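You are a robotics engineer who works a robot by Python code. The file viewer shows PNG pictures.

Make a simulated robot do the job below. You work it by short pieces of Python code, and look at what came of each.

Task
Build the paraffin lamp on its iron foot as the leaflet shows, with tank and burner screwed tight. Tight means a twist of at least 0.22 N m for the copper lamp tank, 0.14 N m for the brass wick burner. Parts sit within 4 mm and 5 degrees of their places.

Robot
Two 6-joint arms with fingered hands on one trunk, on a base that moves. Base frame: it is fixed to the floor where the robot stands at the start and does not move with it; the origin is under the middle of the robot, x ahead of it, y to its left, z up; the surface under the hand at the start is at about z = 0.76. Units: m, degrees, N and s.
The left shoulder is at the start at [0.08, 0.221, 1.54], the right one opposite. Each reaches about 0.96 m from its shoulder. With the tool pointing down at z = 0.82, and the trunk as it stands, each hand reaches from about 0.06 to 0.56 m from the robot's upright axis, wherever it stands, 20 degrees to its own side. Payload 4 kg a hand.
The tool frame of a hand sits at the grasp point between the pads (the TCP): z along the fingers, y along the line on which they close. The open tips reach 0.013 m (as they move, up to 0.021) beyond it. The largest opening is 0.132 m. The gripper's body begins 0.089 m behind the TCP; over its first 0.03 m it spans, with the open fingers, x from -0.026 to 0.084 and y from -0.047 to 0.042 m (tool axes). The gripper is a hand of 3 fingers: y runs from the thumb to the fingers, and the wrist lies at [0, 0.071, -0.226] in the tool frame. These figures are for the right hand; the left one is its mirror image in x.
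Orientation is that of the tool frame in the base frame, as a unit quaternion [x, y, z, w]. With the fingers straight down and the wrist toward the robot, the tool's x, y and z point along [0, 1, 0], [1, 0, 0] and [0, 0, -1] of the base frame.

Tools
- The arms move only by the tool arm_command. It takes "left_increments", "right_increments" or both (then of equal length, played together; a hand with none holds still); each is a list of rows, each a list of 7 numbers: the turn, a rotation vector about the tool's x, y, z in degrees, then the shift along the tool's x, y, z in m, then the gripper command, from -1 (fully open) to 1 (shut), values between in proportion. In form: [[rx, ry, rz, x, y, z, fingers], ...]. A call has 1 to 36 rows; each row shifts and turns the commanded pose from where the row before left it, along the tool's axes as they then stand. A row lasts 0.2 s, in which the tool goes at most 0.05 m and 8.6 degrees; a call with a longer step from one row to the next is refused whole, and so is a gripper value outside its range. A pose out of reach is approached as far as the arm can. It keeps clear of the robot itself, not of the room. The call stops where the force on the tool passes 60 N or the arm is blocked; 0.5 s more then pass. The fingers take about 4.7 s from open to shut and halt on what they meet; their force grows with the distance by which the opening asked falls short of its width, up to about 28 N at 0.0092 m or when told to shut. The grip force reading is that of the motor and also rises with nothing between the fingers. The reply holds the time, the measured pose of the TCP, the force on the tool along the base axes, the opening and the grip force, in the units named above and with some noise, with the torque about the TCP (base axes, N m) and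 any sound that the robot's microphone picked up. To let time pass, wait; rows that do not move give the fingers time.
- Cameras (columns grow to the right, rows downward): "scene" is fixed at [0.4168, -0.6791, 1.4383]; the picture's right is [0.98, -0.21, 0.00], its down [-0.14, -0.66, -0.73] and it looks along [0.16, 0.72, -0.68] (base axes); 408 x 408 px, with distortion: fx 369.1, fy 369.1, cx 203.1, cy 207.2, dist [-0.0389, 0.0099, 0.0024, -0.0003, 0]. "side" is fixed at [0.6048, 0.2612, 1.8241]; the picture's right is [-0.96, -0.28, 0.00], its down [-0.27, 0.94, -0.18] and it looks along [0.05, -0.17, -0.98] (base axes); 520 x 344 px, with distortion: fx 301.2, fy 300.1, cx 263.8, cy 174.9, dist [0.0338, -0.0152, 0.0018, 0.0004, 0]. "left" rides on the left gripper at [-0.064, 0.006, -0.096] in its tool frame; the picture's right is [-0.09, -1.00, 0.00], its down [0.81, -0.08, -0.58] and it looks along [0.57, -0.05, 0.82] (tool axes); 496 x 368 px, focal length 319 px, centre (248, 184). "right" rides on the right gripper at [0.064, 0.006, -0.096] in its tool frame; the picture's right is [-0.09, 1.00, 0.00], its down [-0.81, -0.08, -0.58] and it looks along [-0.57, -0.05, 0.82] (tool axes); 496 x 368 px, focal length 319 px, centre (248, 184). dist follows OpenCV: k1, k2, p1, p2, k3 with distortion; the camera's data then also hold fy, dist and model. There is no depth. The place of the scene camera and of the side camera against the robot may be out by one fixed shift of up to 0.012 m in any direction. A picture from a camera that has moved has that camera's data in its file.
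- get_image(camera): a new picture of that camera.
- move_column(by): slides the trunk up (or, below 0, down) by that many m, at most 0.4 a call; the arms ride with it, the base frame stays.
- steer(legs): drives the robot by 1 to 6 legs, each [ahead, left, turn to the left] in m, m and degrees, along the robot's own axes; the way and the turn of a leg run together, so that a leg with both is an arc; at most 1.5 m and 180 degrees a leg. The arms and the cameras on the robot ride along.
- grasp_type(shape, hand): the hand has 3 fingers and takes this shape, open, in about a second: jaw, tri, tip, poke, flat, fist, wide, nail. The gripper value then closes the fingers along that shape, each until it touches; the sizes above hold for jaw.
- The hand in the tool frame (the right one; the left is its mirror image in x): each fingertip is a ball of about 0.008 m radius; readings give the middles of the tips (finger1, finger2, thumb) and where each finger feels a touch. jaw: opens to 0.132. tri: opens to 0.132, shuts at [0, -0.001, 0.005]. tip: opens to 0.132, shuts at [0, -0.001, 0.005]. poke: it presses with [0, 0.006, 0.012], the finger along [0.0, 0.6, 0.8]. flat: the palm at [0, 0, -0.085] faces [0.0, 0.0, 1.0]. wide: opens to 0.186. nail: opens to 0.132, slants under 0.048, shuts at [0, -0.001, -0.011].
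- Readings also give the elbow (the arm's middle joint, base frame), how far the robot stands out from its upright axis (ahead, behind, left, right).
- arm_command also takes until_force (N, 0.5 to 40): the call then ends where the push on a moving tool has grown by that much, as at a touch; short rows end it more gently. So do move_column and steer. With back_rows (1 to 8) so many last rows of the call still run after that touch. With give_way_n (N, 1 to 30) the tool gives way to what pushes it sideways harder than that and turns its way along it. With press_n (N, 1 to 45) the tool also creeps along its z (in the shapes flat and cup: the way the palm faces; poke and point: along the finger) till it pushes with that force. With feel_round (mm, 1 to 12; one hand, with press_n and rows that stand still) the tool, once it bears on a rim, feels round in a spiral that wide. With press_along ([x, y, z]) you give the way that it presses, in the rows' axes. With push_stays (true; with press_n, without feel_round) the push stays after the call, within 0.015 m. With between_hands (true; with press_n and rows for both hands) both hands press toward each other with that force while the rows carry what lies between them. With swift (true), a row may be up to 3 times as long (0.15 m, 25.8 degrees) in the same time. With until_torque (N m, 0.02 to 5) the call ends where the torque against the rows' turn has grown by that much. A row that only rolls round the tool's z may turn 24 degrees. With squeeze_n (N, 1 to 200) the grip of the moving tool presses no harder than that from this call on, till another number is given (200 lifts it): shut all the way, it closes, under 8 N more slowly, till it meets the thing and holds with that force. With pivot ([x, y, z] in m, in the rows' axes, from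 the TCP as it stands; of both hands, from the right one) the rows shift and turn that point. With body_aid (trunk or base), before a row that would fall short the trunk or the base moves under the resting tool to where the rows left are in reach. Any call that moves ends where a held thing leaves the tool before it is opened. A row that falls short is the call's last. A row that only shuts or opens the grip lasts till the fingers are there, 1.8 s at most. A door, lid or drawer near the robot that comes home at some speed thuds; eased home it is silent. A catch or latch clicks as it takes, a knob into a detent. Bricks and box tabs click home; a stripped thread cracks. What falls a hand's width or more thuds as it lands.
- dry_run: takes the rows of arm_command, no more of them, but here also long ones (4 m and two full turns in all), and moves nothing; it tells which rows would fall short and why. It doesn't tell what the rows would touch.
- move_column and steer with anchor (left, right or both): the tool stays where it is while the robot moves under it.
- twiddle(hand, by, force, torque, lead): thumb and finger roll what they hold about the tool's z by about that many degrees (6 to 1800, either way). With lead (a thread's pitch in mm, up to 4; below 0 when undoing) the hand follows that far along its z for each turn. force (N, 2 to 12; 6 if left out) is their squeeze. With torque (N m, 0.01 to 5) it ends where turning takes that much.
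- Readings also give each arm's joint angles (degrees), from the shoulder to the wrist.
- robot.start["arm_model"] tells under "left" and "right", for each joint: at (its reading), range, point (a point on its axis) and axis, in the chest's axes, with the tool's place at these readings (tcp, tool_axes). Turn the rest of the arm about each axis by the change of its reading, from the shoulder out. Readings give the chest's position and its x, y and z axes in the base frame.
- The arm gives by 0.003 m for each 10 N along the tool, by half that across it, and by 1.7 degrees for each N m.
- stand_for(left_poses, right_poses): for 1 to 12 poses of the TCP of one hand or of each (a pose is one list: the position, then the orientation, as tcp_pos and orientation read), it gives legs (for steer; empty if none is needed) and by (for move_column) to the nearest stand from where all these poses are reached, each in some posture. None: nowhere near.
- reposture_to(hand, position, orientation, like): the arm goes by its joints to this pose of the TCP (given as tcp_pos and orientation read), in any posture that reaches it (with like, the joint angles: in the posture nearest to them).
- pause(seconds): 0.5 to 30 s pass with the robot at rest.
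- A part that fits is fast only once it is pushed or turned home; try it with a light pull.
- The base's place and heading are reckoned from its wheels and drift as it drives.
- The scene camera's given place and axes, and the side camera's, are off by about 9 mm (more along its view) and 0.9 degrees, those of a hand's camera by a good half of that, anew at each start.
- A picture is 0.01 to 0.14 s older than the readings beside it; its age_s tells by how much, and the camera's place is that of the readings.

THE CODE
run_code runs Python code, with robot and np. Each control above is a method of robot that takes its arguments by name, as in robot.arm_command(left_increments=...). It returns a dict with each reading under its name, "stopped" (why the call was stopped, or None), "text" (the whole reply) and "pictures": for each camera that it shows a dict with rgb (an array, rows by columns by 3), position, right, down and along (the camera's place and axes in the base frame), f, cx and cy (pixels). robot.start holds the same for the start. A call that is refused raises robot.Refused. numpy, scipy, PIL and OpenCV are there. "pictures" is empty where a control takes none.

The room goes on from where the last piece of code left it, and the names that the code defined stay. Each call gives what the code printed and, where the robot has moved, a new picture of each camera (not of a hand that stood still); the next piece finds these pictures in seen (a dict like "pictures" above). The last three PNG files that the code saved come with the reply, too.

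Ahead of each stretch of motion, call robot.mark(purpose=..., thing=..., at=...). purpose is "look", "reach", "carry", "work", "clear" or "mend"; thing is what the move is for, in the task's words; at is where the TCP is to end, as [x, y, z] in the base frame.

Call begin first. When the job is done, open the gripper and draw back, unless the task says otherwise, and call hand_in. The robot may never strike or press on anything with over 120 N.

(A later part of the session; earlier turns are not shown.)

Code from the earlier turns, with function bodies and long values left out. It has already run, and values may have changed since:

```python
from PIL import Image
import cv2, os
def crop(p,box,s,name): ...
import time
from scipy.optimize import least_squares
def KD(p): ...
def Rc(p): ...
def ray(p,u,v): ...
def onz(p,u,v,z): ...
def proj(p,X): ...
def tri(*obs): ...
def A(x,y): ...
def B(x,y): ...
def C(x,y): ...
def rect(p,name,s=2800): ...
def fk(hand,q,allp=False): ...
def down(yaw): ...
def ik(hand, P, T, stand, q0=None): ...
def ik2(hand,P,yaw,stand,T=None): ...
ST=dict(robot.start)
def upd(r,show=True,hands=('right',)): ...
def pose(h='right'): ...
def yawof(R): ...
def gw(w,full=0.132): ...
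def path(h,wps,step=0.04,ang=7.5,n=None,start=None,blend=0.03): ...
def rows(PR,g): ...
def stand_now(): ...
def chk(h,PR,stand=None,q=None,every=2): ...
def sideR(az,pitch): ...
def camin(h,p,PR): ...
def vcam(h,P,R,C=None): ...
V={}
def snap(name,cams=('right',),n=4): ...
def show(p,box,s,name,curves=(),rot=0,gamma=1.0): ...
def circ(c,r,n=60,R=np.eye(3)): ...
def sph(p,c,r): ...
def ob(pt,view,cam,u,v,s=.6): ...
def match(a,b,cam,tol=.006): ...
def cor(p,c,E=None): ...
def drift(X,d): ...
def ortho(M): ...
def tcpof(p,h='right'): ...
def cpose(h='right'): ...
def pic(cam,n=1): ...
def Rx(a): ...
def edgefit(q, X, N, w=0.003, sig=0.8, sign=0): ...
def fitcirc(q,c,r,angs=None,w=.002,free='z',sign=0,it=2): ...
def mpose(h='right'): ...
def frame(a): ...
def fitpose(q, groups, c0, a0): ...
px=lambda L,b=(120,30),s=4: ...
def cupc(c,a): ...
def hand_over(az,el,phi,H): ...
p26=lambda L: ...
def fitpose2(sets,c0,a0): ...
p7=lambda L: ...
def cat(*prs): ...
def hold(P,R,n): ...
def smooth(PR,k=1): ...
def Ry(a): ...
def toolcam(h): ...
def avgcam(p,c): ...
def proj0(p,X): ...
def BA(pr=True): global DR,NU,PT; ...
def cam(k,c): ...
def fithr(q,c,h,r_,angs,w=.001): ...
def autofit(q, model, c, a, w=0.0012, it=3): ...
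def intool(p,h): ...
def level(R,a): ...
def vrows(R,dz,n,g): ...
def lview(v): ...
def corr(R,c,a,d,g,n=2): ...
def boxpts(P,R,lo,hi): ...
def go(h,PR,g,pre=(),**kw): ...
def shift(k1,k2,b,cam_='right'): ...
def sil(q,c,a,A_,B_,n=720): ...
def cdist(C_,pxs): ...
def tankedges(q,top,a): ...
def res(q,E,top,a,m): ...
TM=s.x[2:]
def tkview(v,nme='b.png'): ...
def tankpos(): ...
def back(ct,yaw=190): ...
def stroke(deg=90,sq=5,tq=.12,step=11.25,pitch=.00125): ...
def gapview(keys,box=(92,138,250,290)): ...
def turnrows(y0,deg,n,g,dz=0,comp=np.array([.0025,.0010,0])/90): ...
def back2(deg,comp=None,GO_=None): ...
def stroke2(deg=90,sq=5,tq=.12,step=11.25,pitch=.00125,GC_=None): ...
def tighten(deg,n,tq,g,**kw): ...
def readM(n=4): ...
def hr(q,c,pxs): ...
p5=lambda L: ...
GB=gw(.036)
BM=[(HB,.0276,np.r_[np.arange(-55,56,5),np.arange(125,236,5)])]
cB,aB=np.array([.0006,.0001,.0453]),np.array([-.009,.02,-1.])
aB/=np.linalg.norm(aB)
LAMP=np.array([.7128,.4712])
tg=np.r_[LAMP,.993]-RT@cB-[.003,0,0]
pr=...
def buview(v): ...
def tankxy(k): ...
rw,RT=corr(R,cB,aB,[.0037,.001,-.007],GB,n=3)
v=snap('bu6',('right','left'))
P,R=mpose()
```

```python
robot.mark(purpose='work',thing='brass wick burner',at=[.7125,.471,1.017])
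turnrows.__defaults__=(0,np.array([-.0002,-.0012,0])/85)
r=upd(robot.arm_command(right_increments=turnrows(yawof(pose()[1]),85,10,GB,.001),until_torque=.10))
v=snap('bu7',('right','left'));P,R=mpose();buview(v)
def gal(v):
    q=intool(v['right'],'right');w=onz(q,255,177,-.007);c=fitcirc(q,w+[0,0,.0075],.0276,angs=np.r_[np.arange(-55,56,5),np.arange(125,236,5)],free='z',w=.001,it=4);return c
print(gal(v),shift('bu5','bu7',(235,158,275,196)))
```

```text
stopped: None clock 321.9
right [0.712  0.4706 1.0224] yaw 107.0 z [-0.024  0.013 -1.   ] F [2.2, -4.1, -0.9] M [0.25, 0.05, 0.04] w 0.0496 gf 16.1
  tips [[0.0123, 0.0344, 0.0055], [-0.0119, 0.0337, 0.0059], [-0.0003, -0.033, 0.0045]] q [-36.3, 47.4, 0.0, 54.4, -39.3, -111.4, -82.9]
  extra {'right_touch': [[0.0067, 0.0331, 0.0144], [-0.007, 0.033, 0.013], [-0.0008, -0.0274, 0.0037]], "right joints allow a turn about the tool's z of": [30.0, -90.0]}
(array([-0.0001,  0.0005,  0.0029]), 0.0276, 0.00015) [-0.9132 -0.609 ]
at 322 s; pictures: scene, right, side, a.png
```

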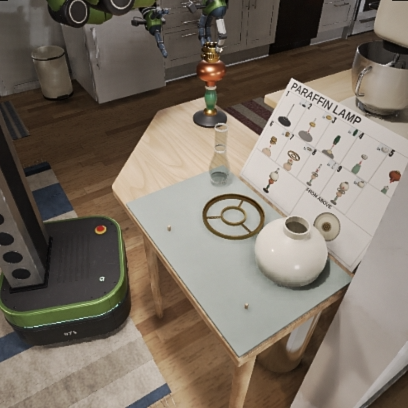

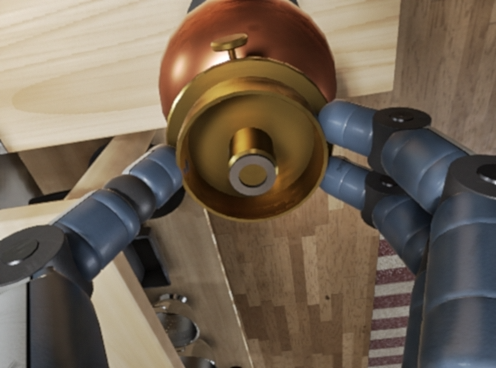

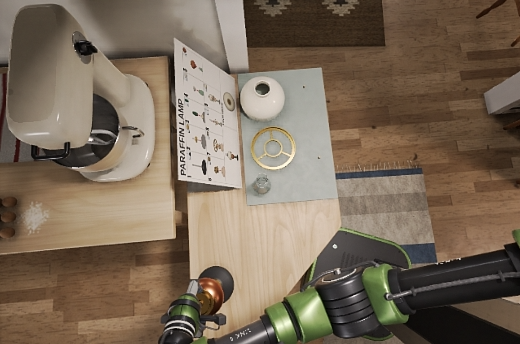

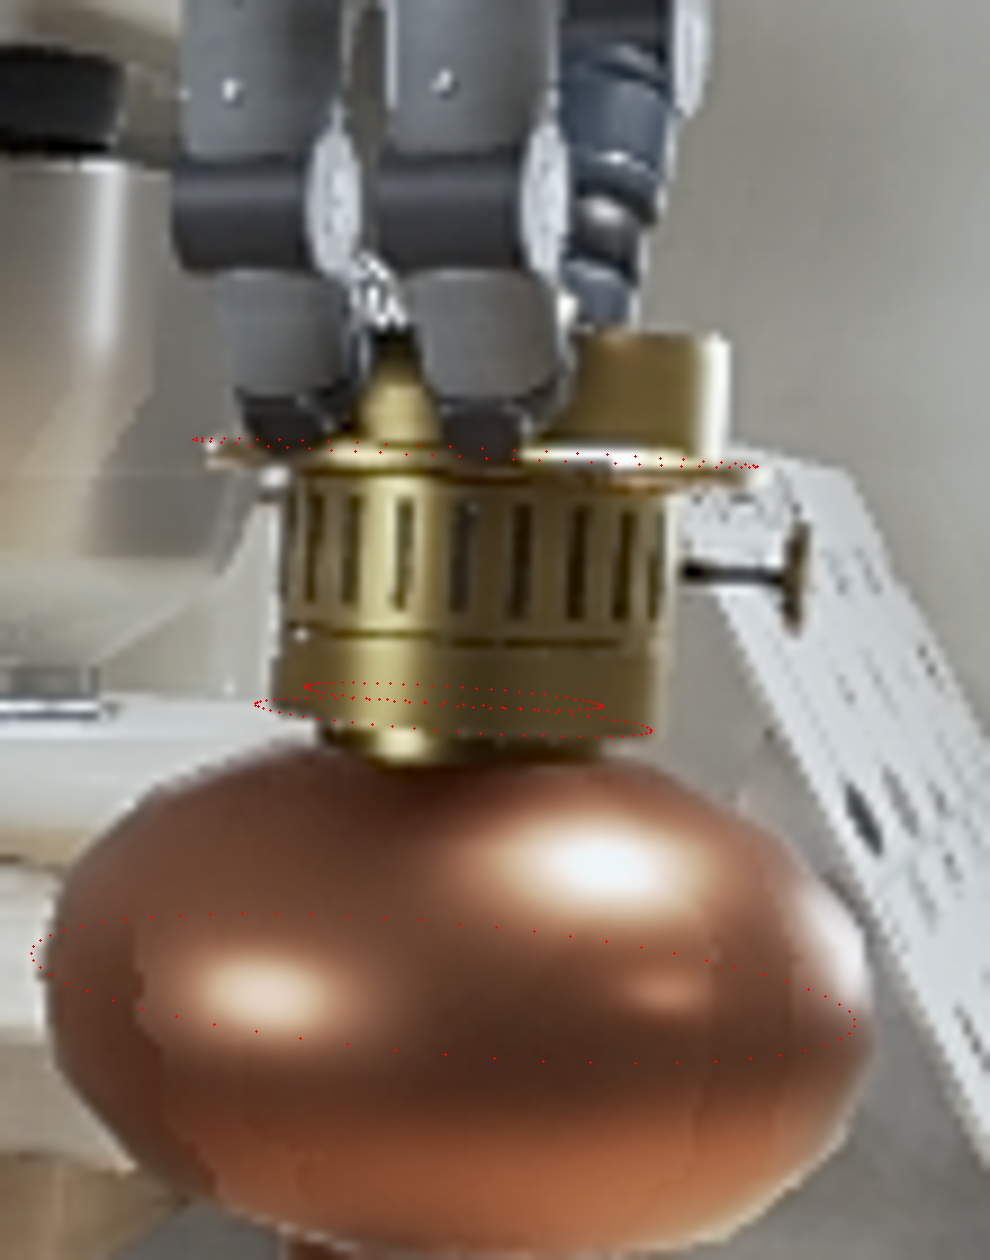

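```python
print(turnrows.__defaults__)
v=snap('b20',('right','left'),4)
buview(v)
show(v['right'],(0,0,496,368),2,'b.png',gamma=.8)
show(v['left'],(0,0,496,368),2,'c.png',gamma=.8,rot=-1)
print(gal(v),pose(),cB,aB,ST['right_width'],GB)
```

```text
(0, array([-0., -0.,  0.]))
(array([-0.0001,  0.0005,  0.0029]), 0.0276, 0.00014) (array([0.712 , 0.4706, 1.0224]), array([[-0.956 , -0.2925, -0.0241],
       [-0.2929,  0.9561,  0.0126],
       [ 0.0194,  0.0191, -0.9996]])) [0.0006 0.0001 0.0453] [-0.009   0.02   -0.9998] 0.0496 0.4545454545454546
at 322 s; pictures: a.png, b.png, c.png
```

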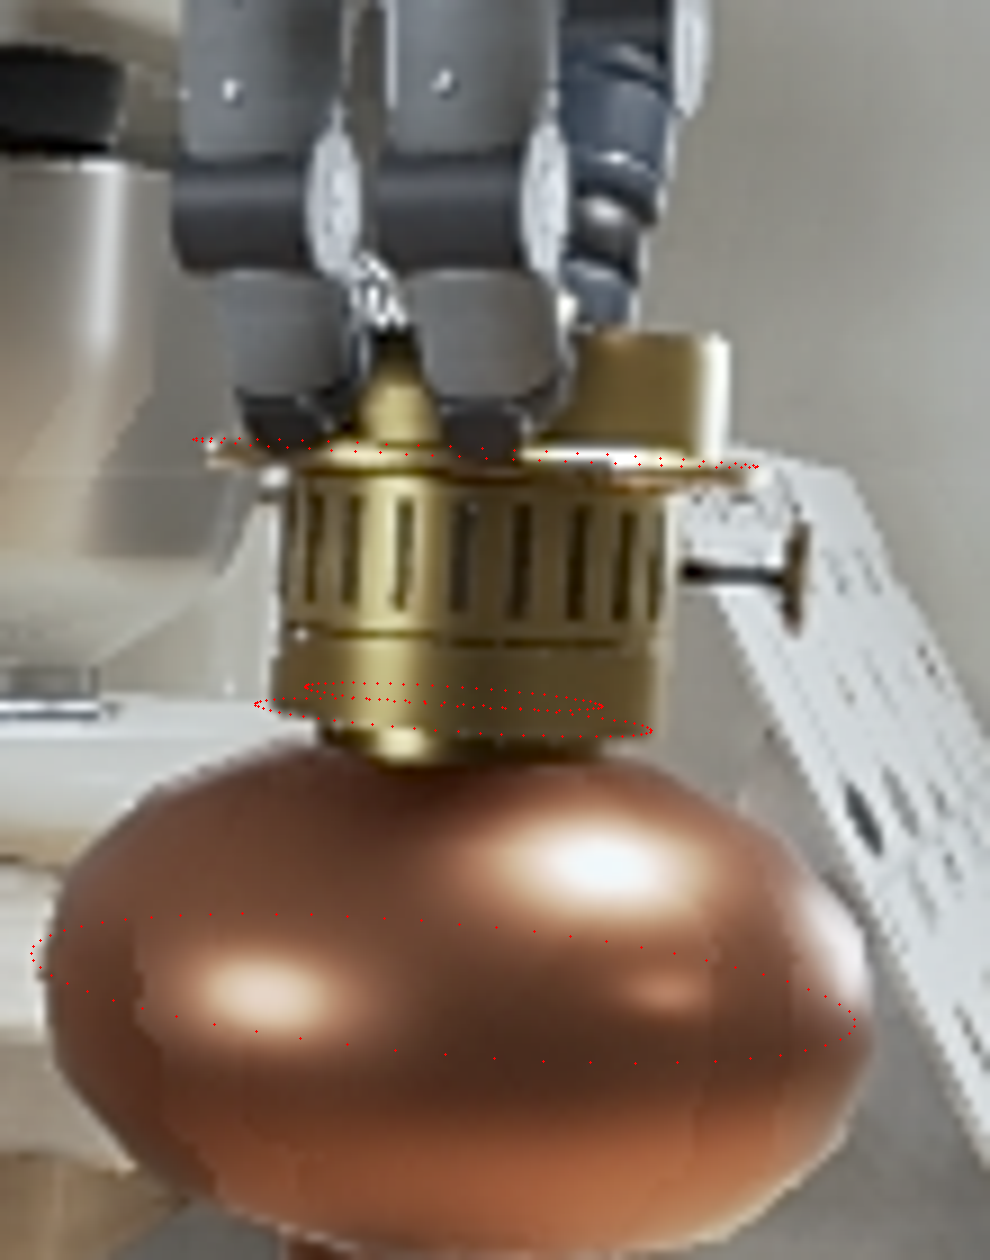

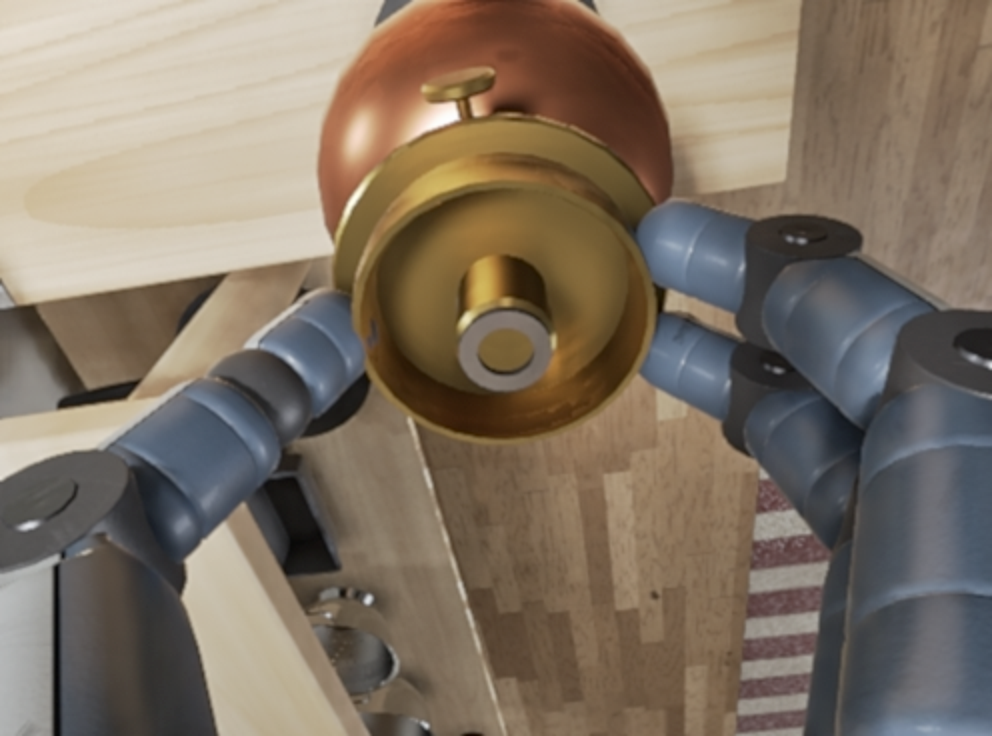

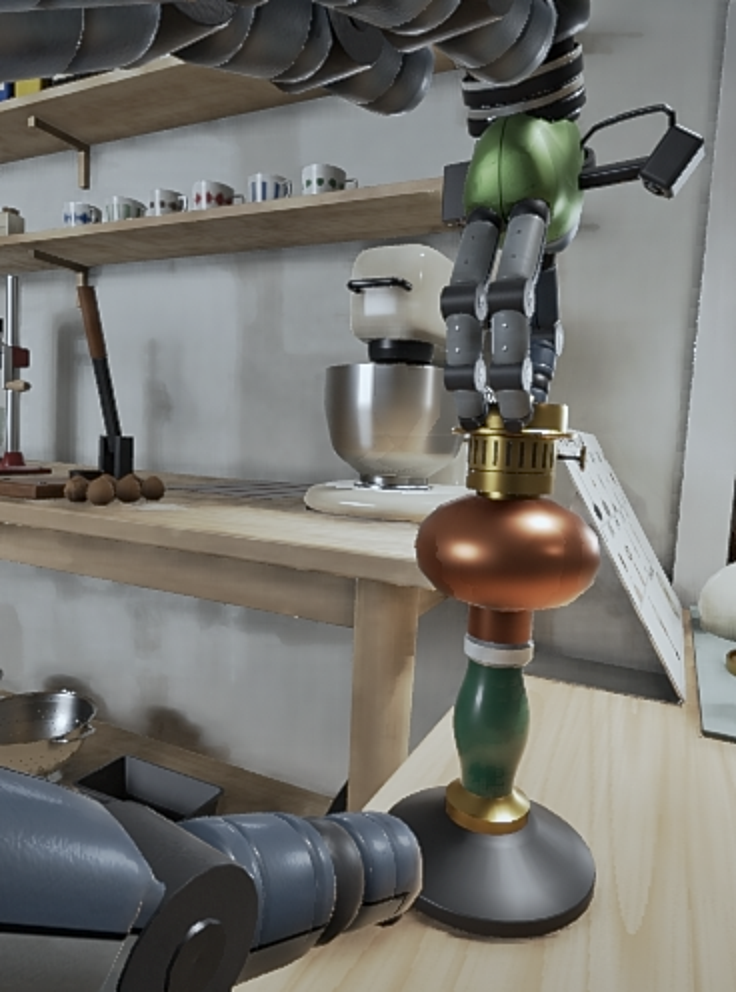

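```python
GOB=gw(.068)
robot.mark(purpose='work',thing='brass wick burner',at=[.7125,.4713,1.021])
upd(robot.arm_command(right_increments=[[0,0,0,0,0,0,GOB]]))
v=snap('b21',('right','left'),3);g_=gal(v);print(g_)
P,R=mpose();print(P,R[:,2],P+R@g_[0])
```

```text
stopped: None clock 323.0
right [0.7121 0.4714 1.0226] yaw 107.0 z [-0.025  0.004 -1.   ] F [0.1, 0.2, -0.1] M [0.02, 0.02, 0.03] w 0.0672 gf 0.1
  tips [[0.0116, 0.0405, 0.0046], [-0.0118, 0.0418, 0.0056], [-0.0002, -0.0442, 0.0048]] q [-36.4, 47.7, 0.0, 53.6, -39.5, -111.3, -82.7]
  extra {'left_mean force': [0.03, -0.14, 0.18], 'right_mean force': [0.89, -1.38, -0.03], "right joints allow a turn about the tool's z of": [30.0, -90.0]}
(array([ 0.0001, -0.0009,  0.0025]), 0.0276, 0.00012)
[0.712  0.4716 1.0221] [-0.0273  0.0038 -0.9996] [0.7121 0.4708 1.0196]
at 323 s; pictures: scene, right, side
```

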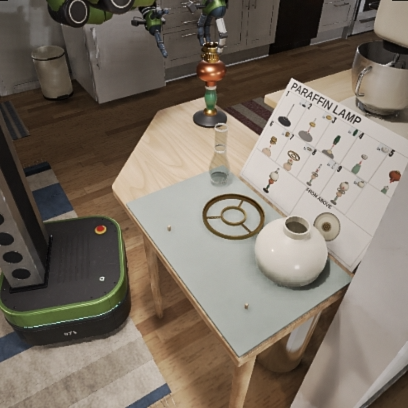

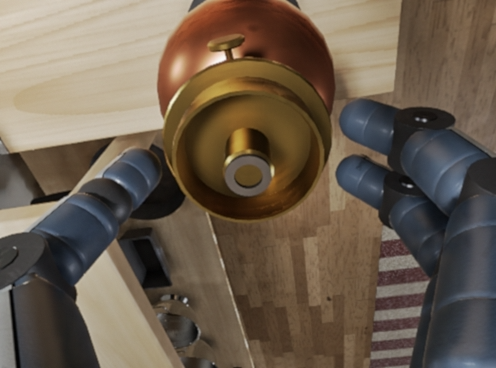

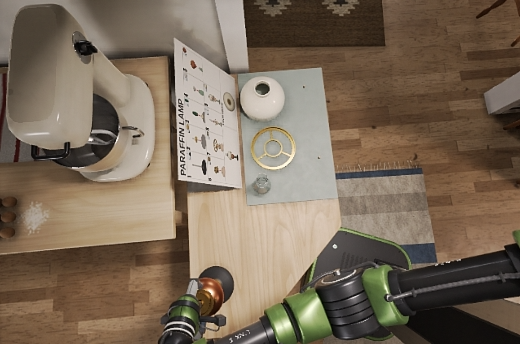

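```python
def backl(y1,d,g):
    P,R=mpose();y=yawof(R)%360
    r1=rows(path('right',[(P+np.array(d),down(y+7))],n=1,start=(P,R)),g)
    deg=y1-y-7
    return upd(robot.arm_command(right_increments=r1+turnrows(y+7,-deg,int(np.ceil(deg/18)),g)))
backl(192,[0,-.0006,0],GOB)
v=snap('b22',('right','left'),3);g_=gal(v);print(g_)
P,R=mpose();print(P,R[:,2],P+R@g_[0]);buview(v)
```

```text
stopped: None clock 324.9
right [0.7121 0.4718 1.0217] yaw -168.0 z [ 0.007  0.005 -1.   ] F [-0.1, 0.1, 0.2] M [0.0, 0.01, -0.03] w 0.0672 gf 0.2
  tips [[0.0116, 0.0405, 0.0046], [-0.0118, 0.0418, 0.0056], [-0.0002, -0.0442, 0.0048]] q [-33.0, 31.1, 0.0, 82.9, -13.5, -75.1, -160.2]
  extra {"right joints allow a turn about the tool's z of": [100.0, -10.0]}
(array([-0.0003,  0.0016,  0.0037]), 0.0276, 0.00015)
[0.7129 0.4723 1.0218] [ 0.0073  0.0052 -1.    ] [0.7113 0.4723 1.0181]
at 325 s; pictures: scene, right, side, a.png
```

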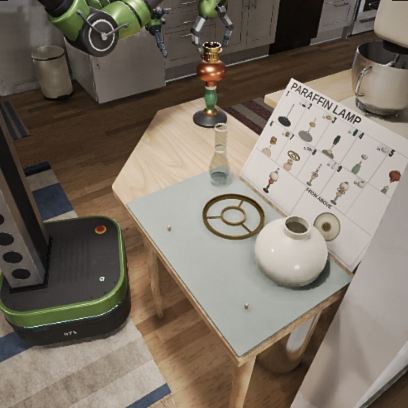

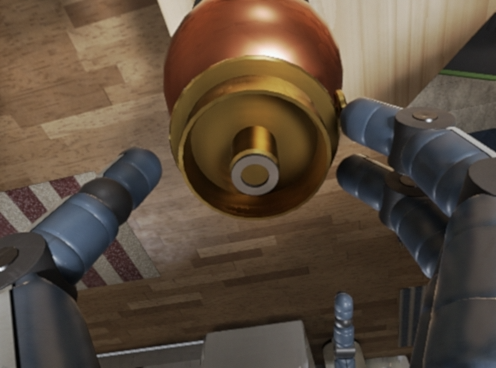

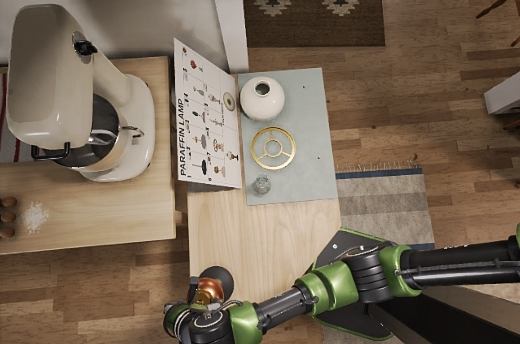

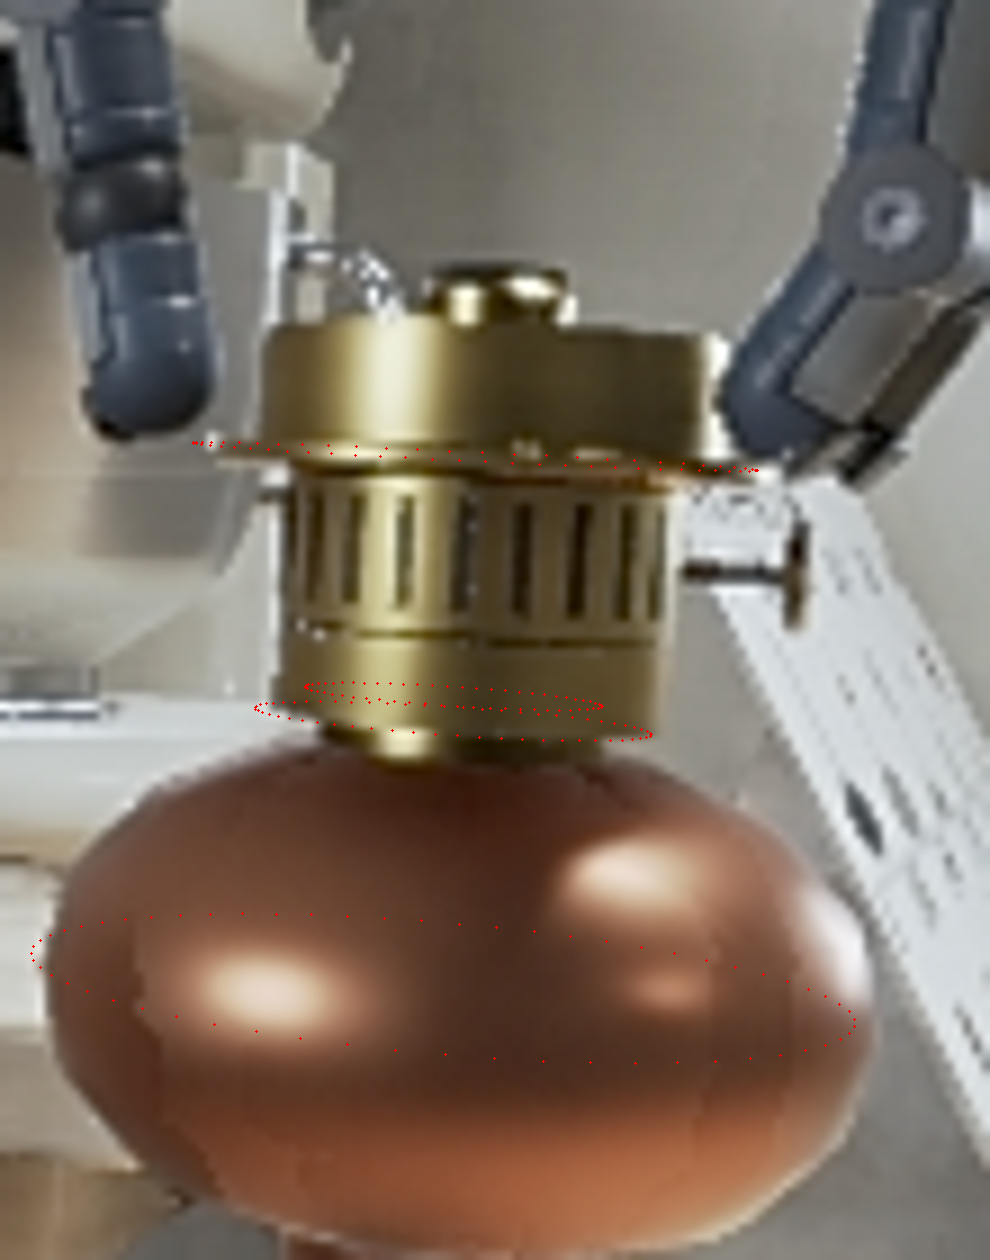

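```python
def bstroke(g_,deg=85,sq=8,tq=.09,pitch=.002,n=8):
    d=g_[0]-np.array([0,.0004,.0025])
    if np.linalg.norm(d)>.0006:
        rw=[[0,0,0,*map(float,d),GB],[0,0,0,0,0,0,GB]]
    else: rw=[[0,0,0,0,0,0,GB]]
    upd(robot.arm_command(right_increments=rw,squeeze_n=sq),show=False)
    m0=ST['right_ft_force'],ST['right_grip_force'],ST['right_width']
    if ST['right_grip_force']<3: upd(robot.arm_command(right_increments=[[0,0,0,0,0,0,GB]]),show=False)
    r=upd(robot.arm_command(right_increments=turnrows(yawof(pose()[1]),deg,n,GB,pitch*deg/360),until_torque=tq),show=False)
    print(ST['clock'],d,m0,'->',pose()[0],round(yawof(pose()[1])%360,1),pose()[1][:,2],'M',ST['right_moment'],'F',ST['right_ft_force'],ST['right_width'],r['stopped'],[(k,r[k]) for k in r if 'sound' in k or 'heard' in k]);return r
r=bstroke(g_)
v=snap('b23',('right','left'),3);print(gal(v));buview(v)
```

```text
328.2 [-0.0003  0.0012  0.0012] ([-0.3, 0.1, 3.5], 8.2, 0.0507) -> [0.7125 0.4709 1.022 ] 106.9 [ 0.0096  0.0034 -0.9999] M [0.05, -0.04, 0.03] F [3.4, -0.3, 2.4] 0.0497 None []
(array([-0.0012, -0.0004,  0.0044]), 0.0276, 0.00012)
at 328 s; pictures: scene, right, side, a.png
```

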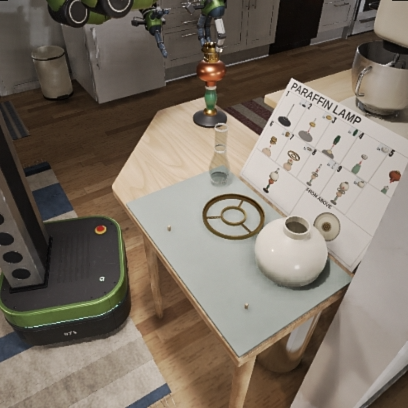

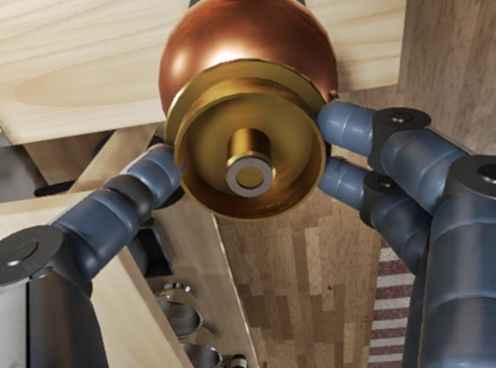

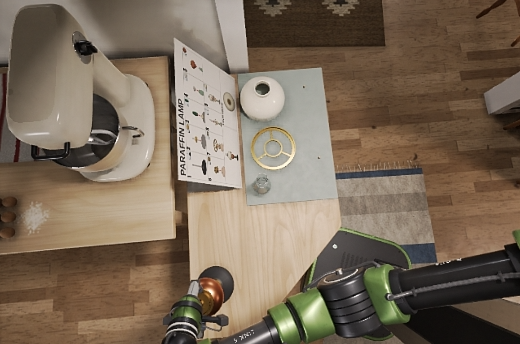

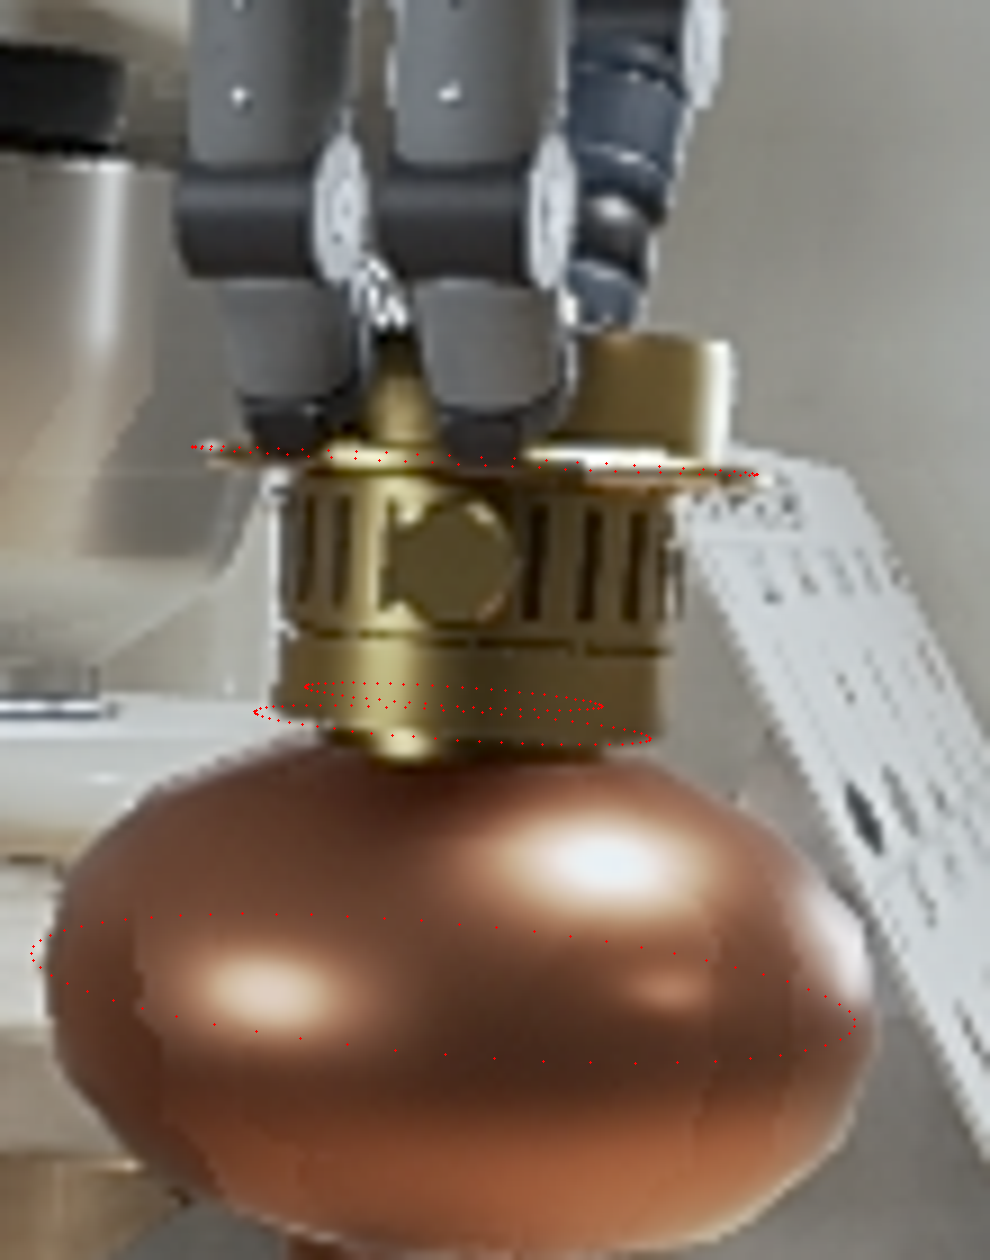

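```python
turnrows.__defaults__=(0,np.array([.0006,-.0013,0])/85)
def bstroke(g_,deg=85,sq=8,tq=.09,pitch=.0015,n=7):
    d=g_[0]-np.array([0,.0004,.004])
    assert np.linalg.norm(d)<.004 and g_[2]<.0004
    if np.linalg.norm(d)>.0008:
        rw=[[0,0,0,*map(float,d),GB],[0,0,0,0,0,0,GB]]
    else: rw=[[0,0,0,0,0,0,GB]]
    upd(robot.arm_command(right_increments=rw,squeeze_n=sq),show=False)
    m0=ST['right_ft_force'],ST['right_grip_force'],ST['right_width']
    r=upd(robot.arm_command(right_increments=turnrows(yawof(pose()[1]),deg,n,GB,pitch*deg/360),until_torque=tq),show=False)
    print(ST['clock'],d,m0,'->',pose()[0],round(yawof(pose()[1])%360,1),pose()[1][:,2],'M',ST['right_moment'],'F',ST['right_ft_force'],ST['right_width'],r['stopped'],[(k,r[k]) for k in r if 'sound' in k or 'heard' in k]);return r
def bcycle(k,**kw):
    back2(192-yawof(pose()[1])%360,GO_=GOB)
    v=snap(k,('right','left'),3);return bstroke(gal(v),**kw)
for i in range(2):
    r=bcycle('b%d'%(24+i))
    if r['stopped'] or ST['right_moment'][2]>.08: break
v=snap('b26',('right','left'),3);print(gal(v));buview(v)
```

```text
334.7 [ 0.0006 -0.0005 -0.0019] ([-0.6, 0.1, 0.6], 8.1, 0.0506) -> [0.7127 0.4716 1.0229] 106.9 [ 0.004   0.0006 -1.    ] M [0.17, 0.06, 0.03] F [2.5, 3.0, 0.4] 0.0496 None []
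340.8 [-0.0003 -0.0001 -0.0005] ([1.5, -0.3, 0.1], 7.6, 0.0501) -> [0.7122 0.4717 1.0214] 106.9 [ 0.0056  0.0029 -1.    ] M [0.14, 0.05, 0.03] F [3.9, 1.5, 0.7] 0.0494 None []
(array([-0.001 ,  0.0001,  0.0046]), 0.0276, 0.00013)
at 341 s; pictures: scene, side, a.png
```

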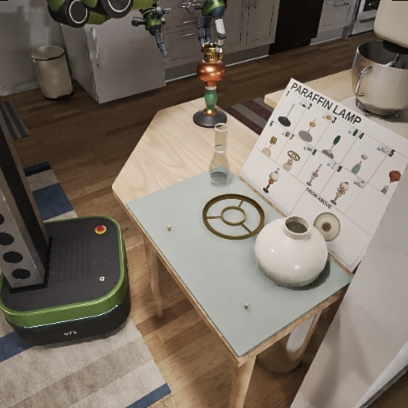

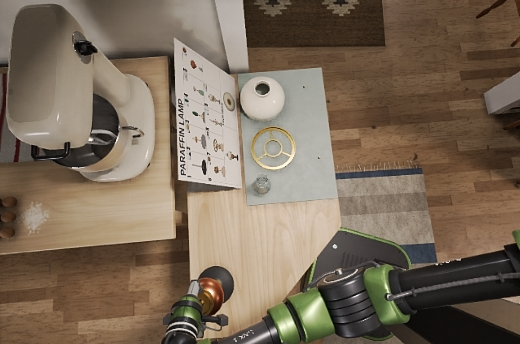

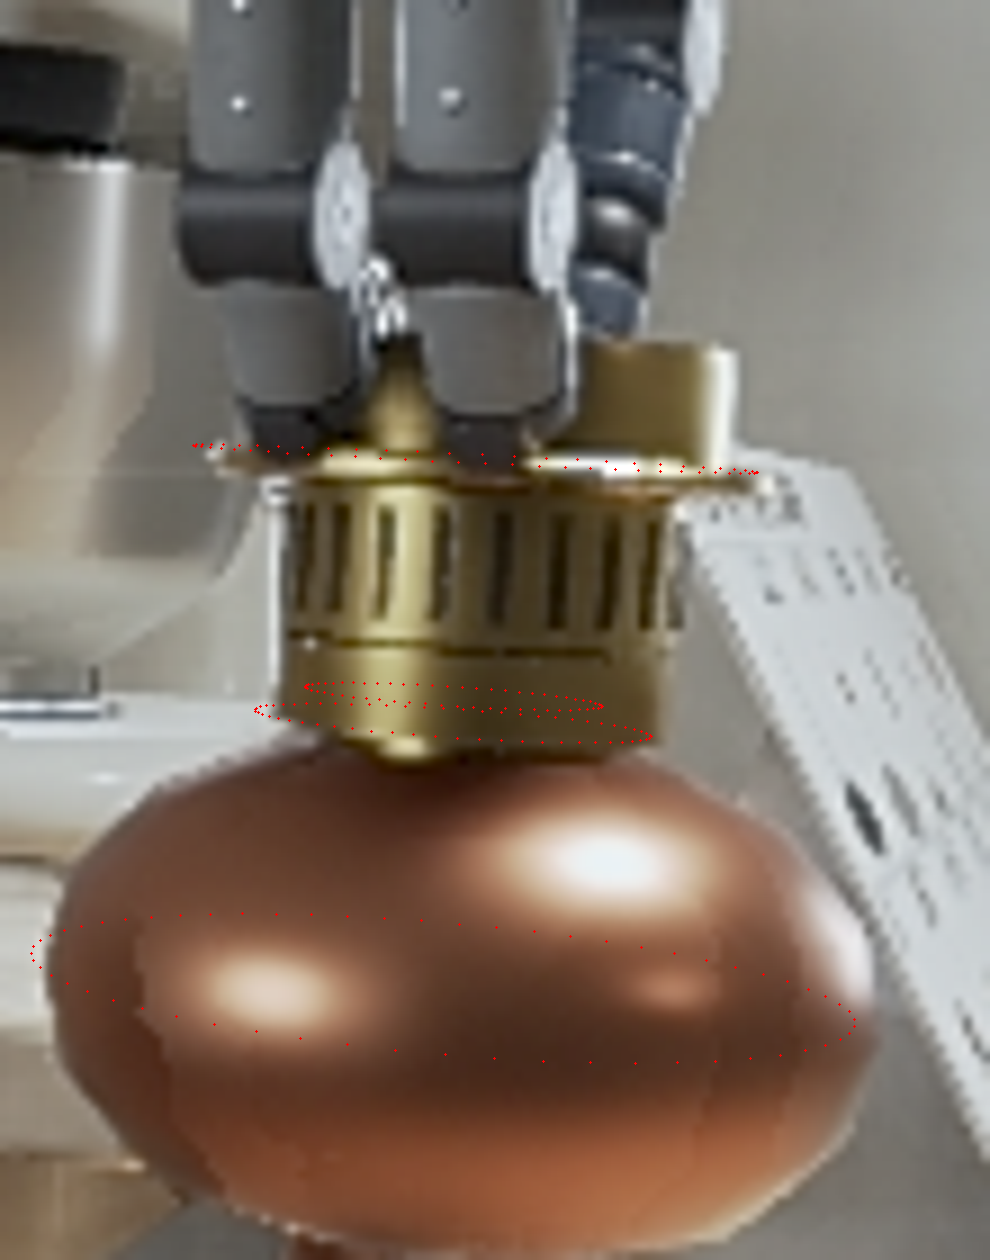

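```python
turnrows.__defaults__=(0,np.array([.0014,-.0009,0])/85)
for i in range(2):
    r=bcycle('b%d'%(27+i),pitch=.002)
    if r['stopped'] or ST['right_moment'][2]>.08: break
v=snap('b29',('right','left'),3);print(gal(v));buview(v)
```

```text
346.9 [-0.0003 -0.0007 -0.0008] ([1.5, -1.0, 0.2], 7.8, 0.0509) -> [0.7124 0.4714 1.0208] 107.7 [ 0.0036  0.0026 -1.    ] M [0.13, 0.0, 0.03] F [2.8, -0.5, -0.4] 0.0506 None []
353.0 [ 0.0004  0.0008 -0.0001] ([2.5, 1.3, 1.1], 7.8, 0.0506) -> [0.7119 0.4704 1.0216] 106.7 [ 0.0085 -0.0028 -1.    ] M [0.11, -0.01, 0.02] F [4.3, 0.0, 0.8] 0.0499 None []
(array([-0.0008,  0.0003,  0.005 ]), 0.0276, 9e-05)
at 353 s; pictures: scene, side, a.png
```

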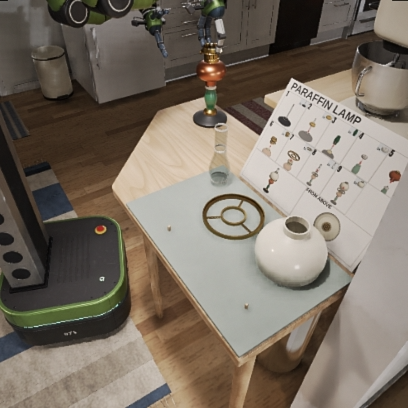

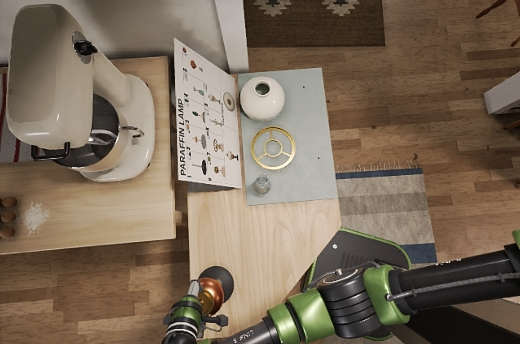

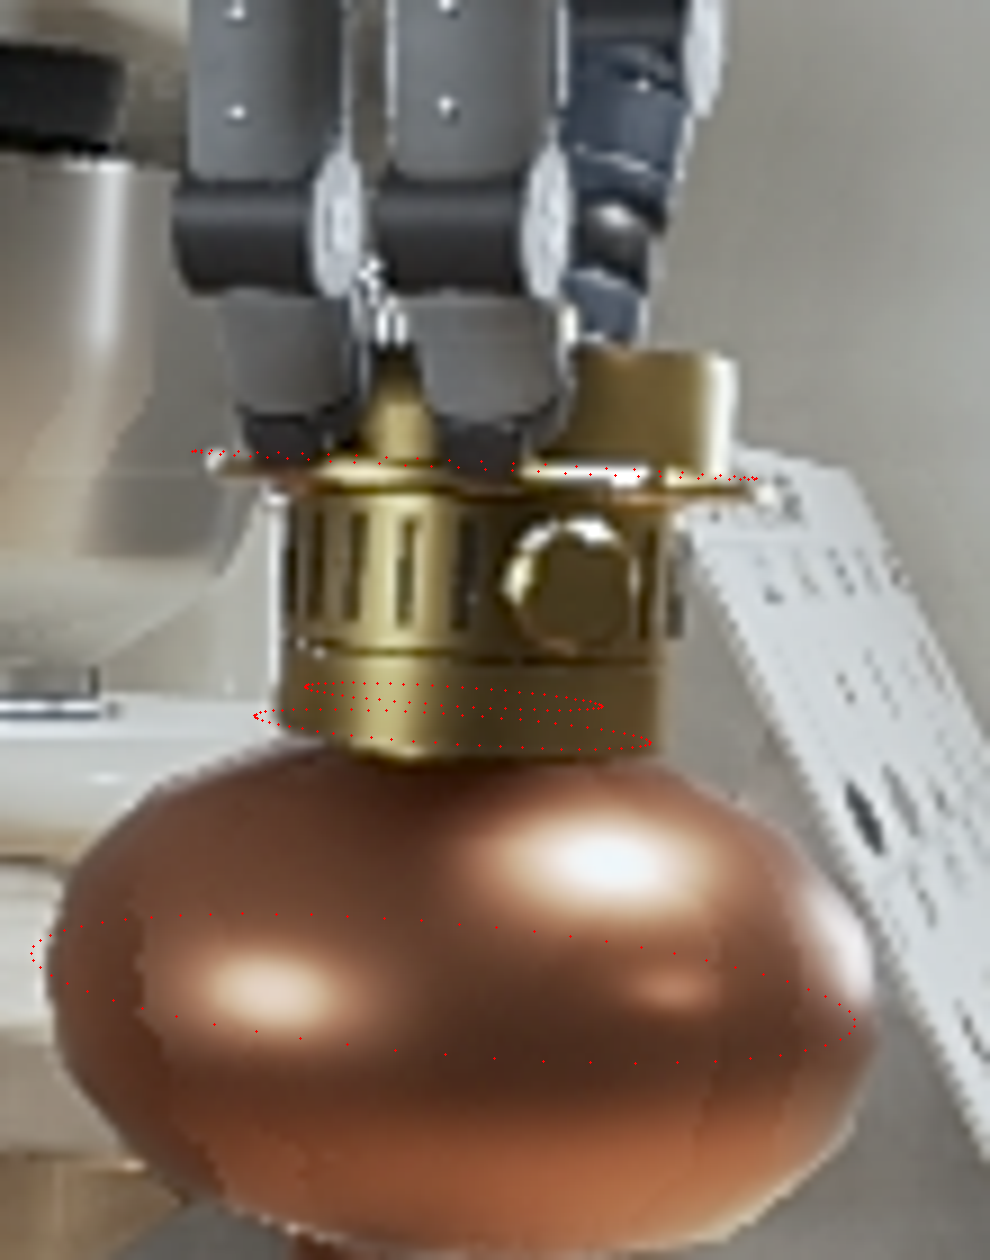

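```python
TG=np.array([0,.0012,.003])
def bstroke(g_,deg=85,sq=8,tq=.09,pitch=.002,n=8):
    d=g_[0]-TG
    assert np.linalg.norm(d)<.004 and g_[2]<.0004
    if np.linalg.norm(d)>.0006:
        rw=[[0,0,0,*map(float,d),GB],[0,0,0,0,0,0,GB]]
    else: rw=[[0,0,0,0,0,0,GB]]
    upd(robot.arm_command(right_increments=rw,squeeze_n=sq),show=False)
    m0=ST['right_ft_force'],ST['right_grip_force'],ST['right_width']
    r=upd(robot.arm_command(right_increments=turnrows(yawof(pose()[1]),deg,n,GB,pitch*deg/360),until_torque=tq),show=False)
    print(ST['clock'],d,m0,'->',pose()[0],round(yawof(pose()[1])%360,1),pose()[1][:,2],'M',ST['right_moment'],'F',ST['right_ft_force'],ST['right_width'],r['stopped'],[(k,r[k]) for k in r if 'sound' in k or 'heard' in k]);return r
for i in range(2):
    r=bcycle('b%d'%(30+i),sq=10)
    if r['stopped'] or ST['right_moment'][2]>.07: break
v=snap('b32',('right','left'),3);print(gal(v));buview(v)
```

```text
359.2 [-0.0002 -0.001   0.0008] ([-0.1, 0.2, 2.0], 8.8, 0.0513) -> [0.7135 0.472  1.0187] 107.1 [ 0.0037  0.0026 -1.    ] M [0.03, 0.02, 0.0] F [0.3, -2.0, 0.8] 0.0512 None []
365.1 [ 0.0005 -0.001  -0.0006] ([-1.1, 0.7, 0.9], 9.6, 0.0501) -> [0.7119 0.4704 1.0185] 106.9 [ 0.0059  0.0009 -1.    ] M [0.06, 0.08, 0.06] F [-2.3, -1.9, -0.2] 0.0493 None []
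(array([-0.0007,  0.0003,  0.0044]), 0.0276, 0.00012)
at 365 s; pictures: scene, side, a.png
```

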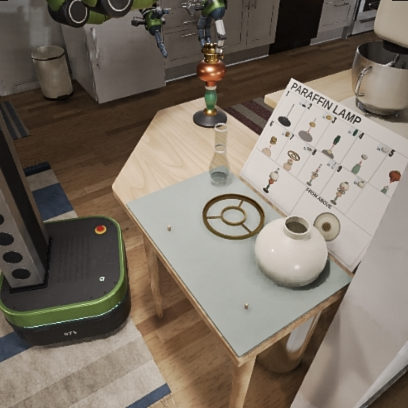

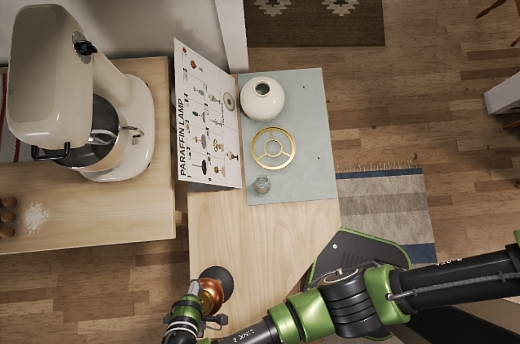

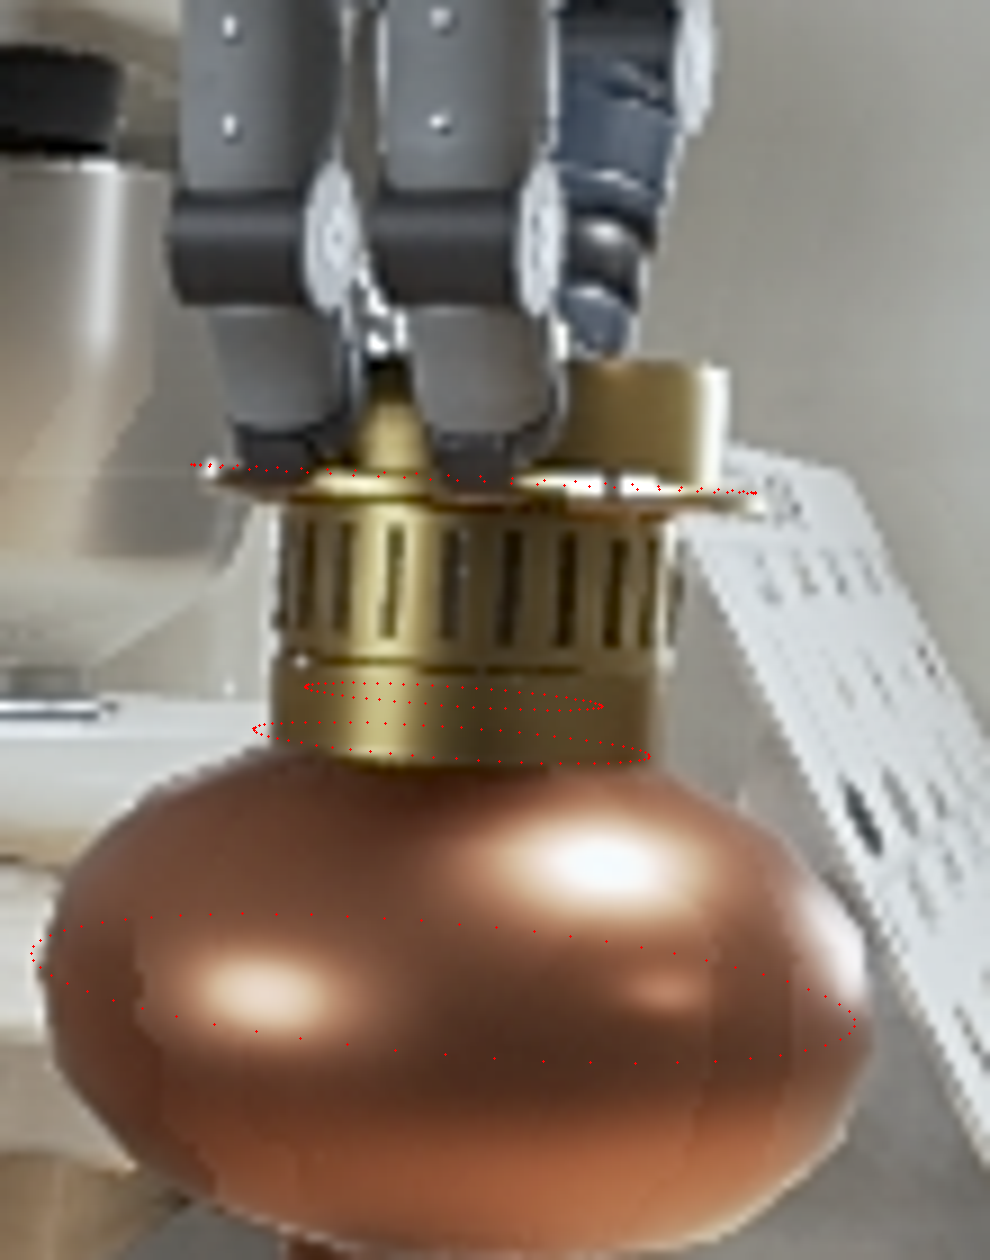

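```python
TG=np.array([0,.0009,.003])
r=bcycle('b33',sq=14,n=17,tq=.10,pitch=.001)
v=snap('b34',('right','left'),3);print(gal(v));buview(v)
```

```text
370.7 [0.0004 0.001  0.0001] ([0.5, 0.1, 2.2], 9.7, 0.0497) -> [0.7124 0.4733 1.0184] 167.2 [-0.0037  0.0047 -1.    ] M [0.0, 0.02, -0.13] F [2.3, 2.6, -1.7] 0.0503 stopped in row 7 (right hand): the torque grew by the amount asked; the commanded pose is now the measured one []
(array([-0.    ,  0.0001,  0.0037]), 0.0276, 0.00011)
at 371 s; pictures: scene, right, side, a.png
```

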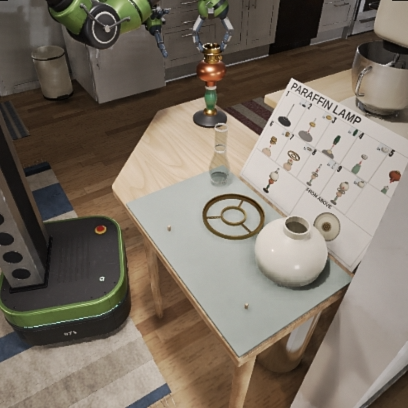

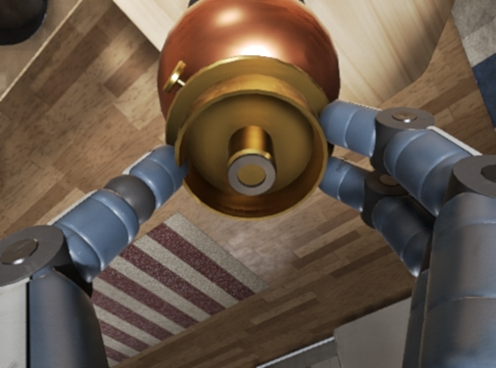

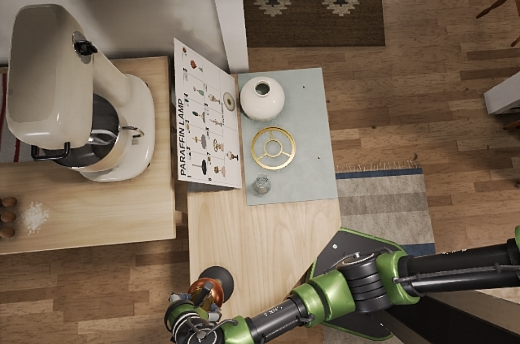

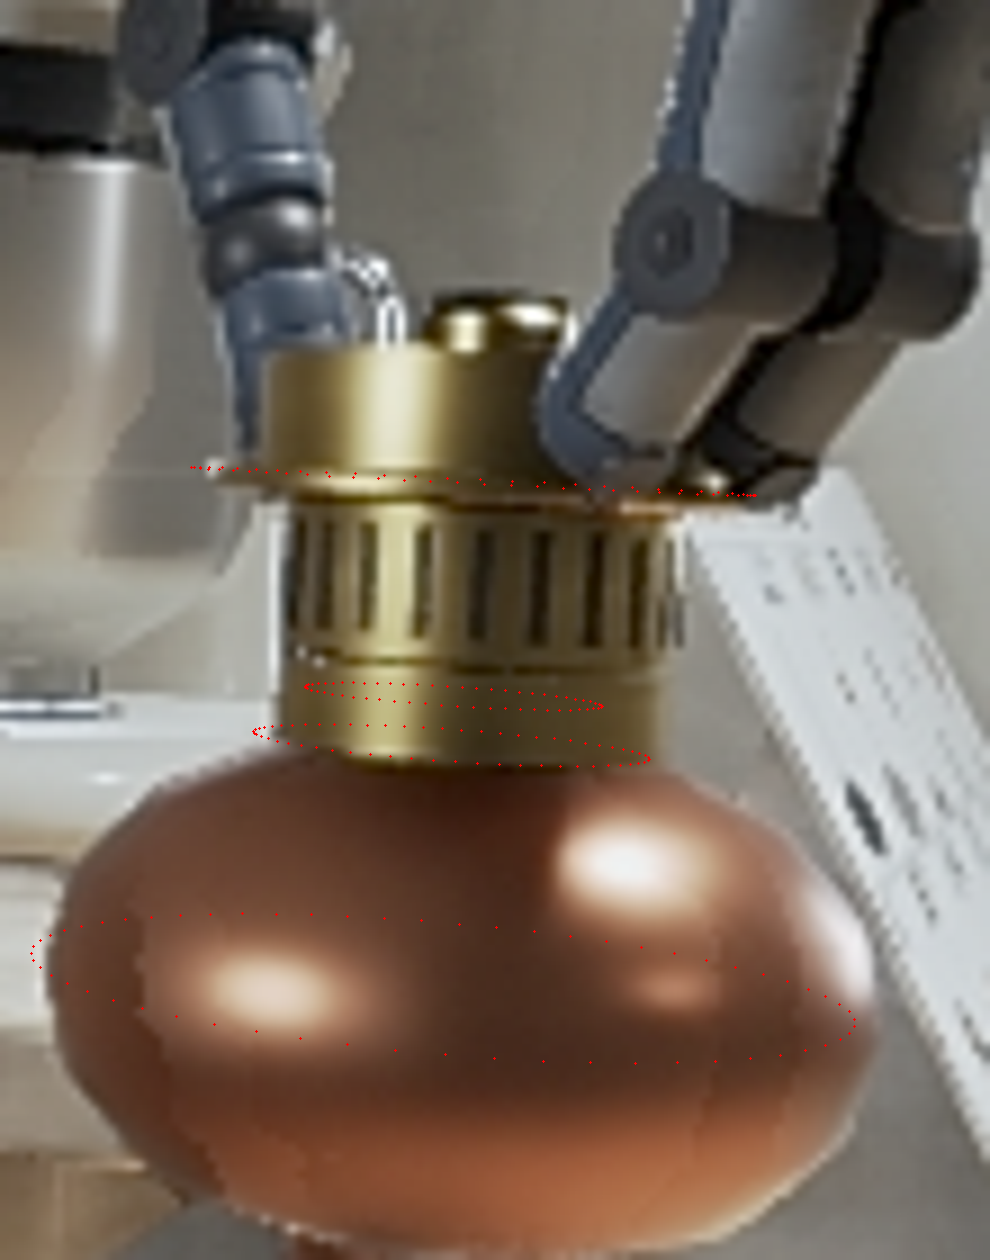

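```python
tighten(6,3,.36,GB,squeeze_n=16);readM(2)
v=snap('b35',('right','left'),3)
Image.fromarray(np.hstack([cv2.resize(V[k]['right']['rgb'][30:240,140:370],None,fx=3,fy=3,interpolation=cv2.INTER_CUBIC) for k in ['b34','b35']])).save('a.png')
```

```text
371.8 [0.7124 0.4729 1.0183] 162.2 M [-0.02, 0.09, 0.21] F [2.6, 0.7, -0.6] 16.0 None []
[0.23, 0.19] 0.21000000000000002 [2.83, 0.53, -0.12]
at 373 s; pictures: scene, right, side, a.png
```

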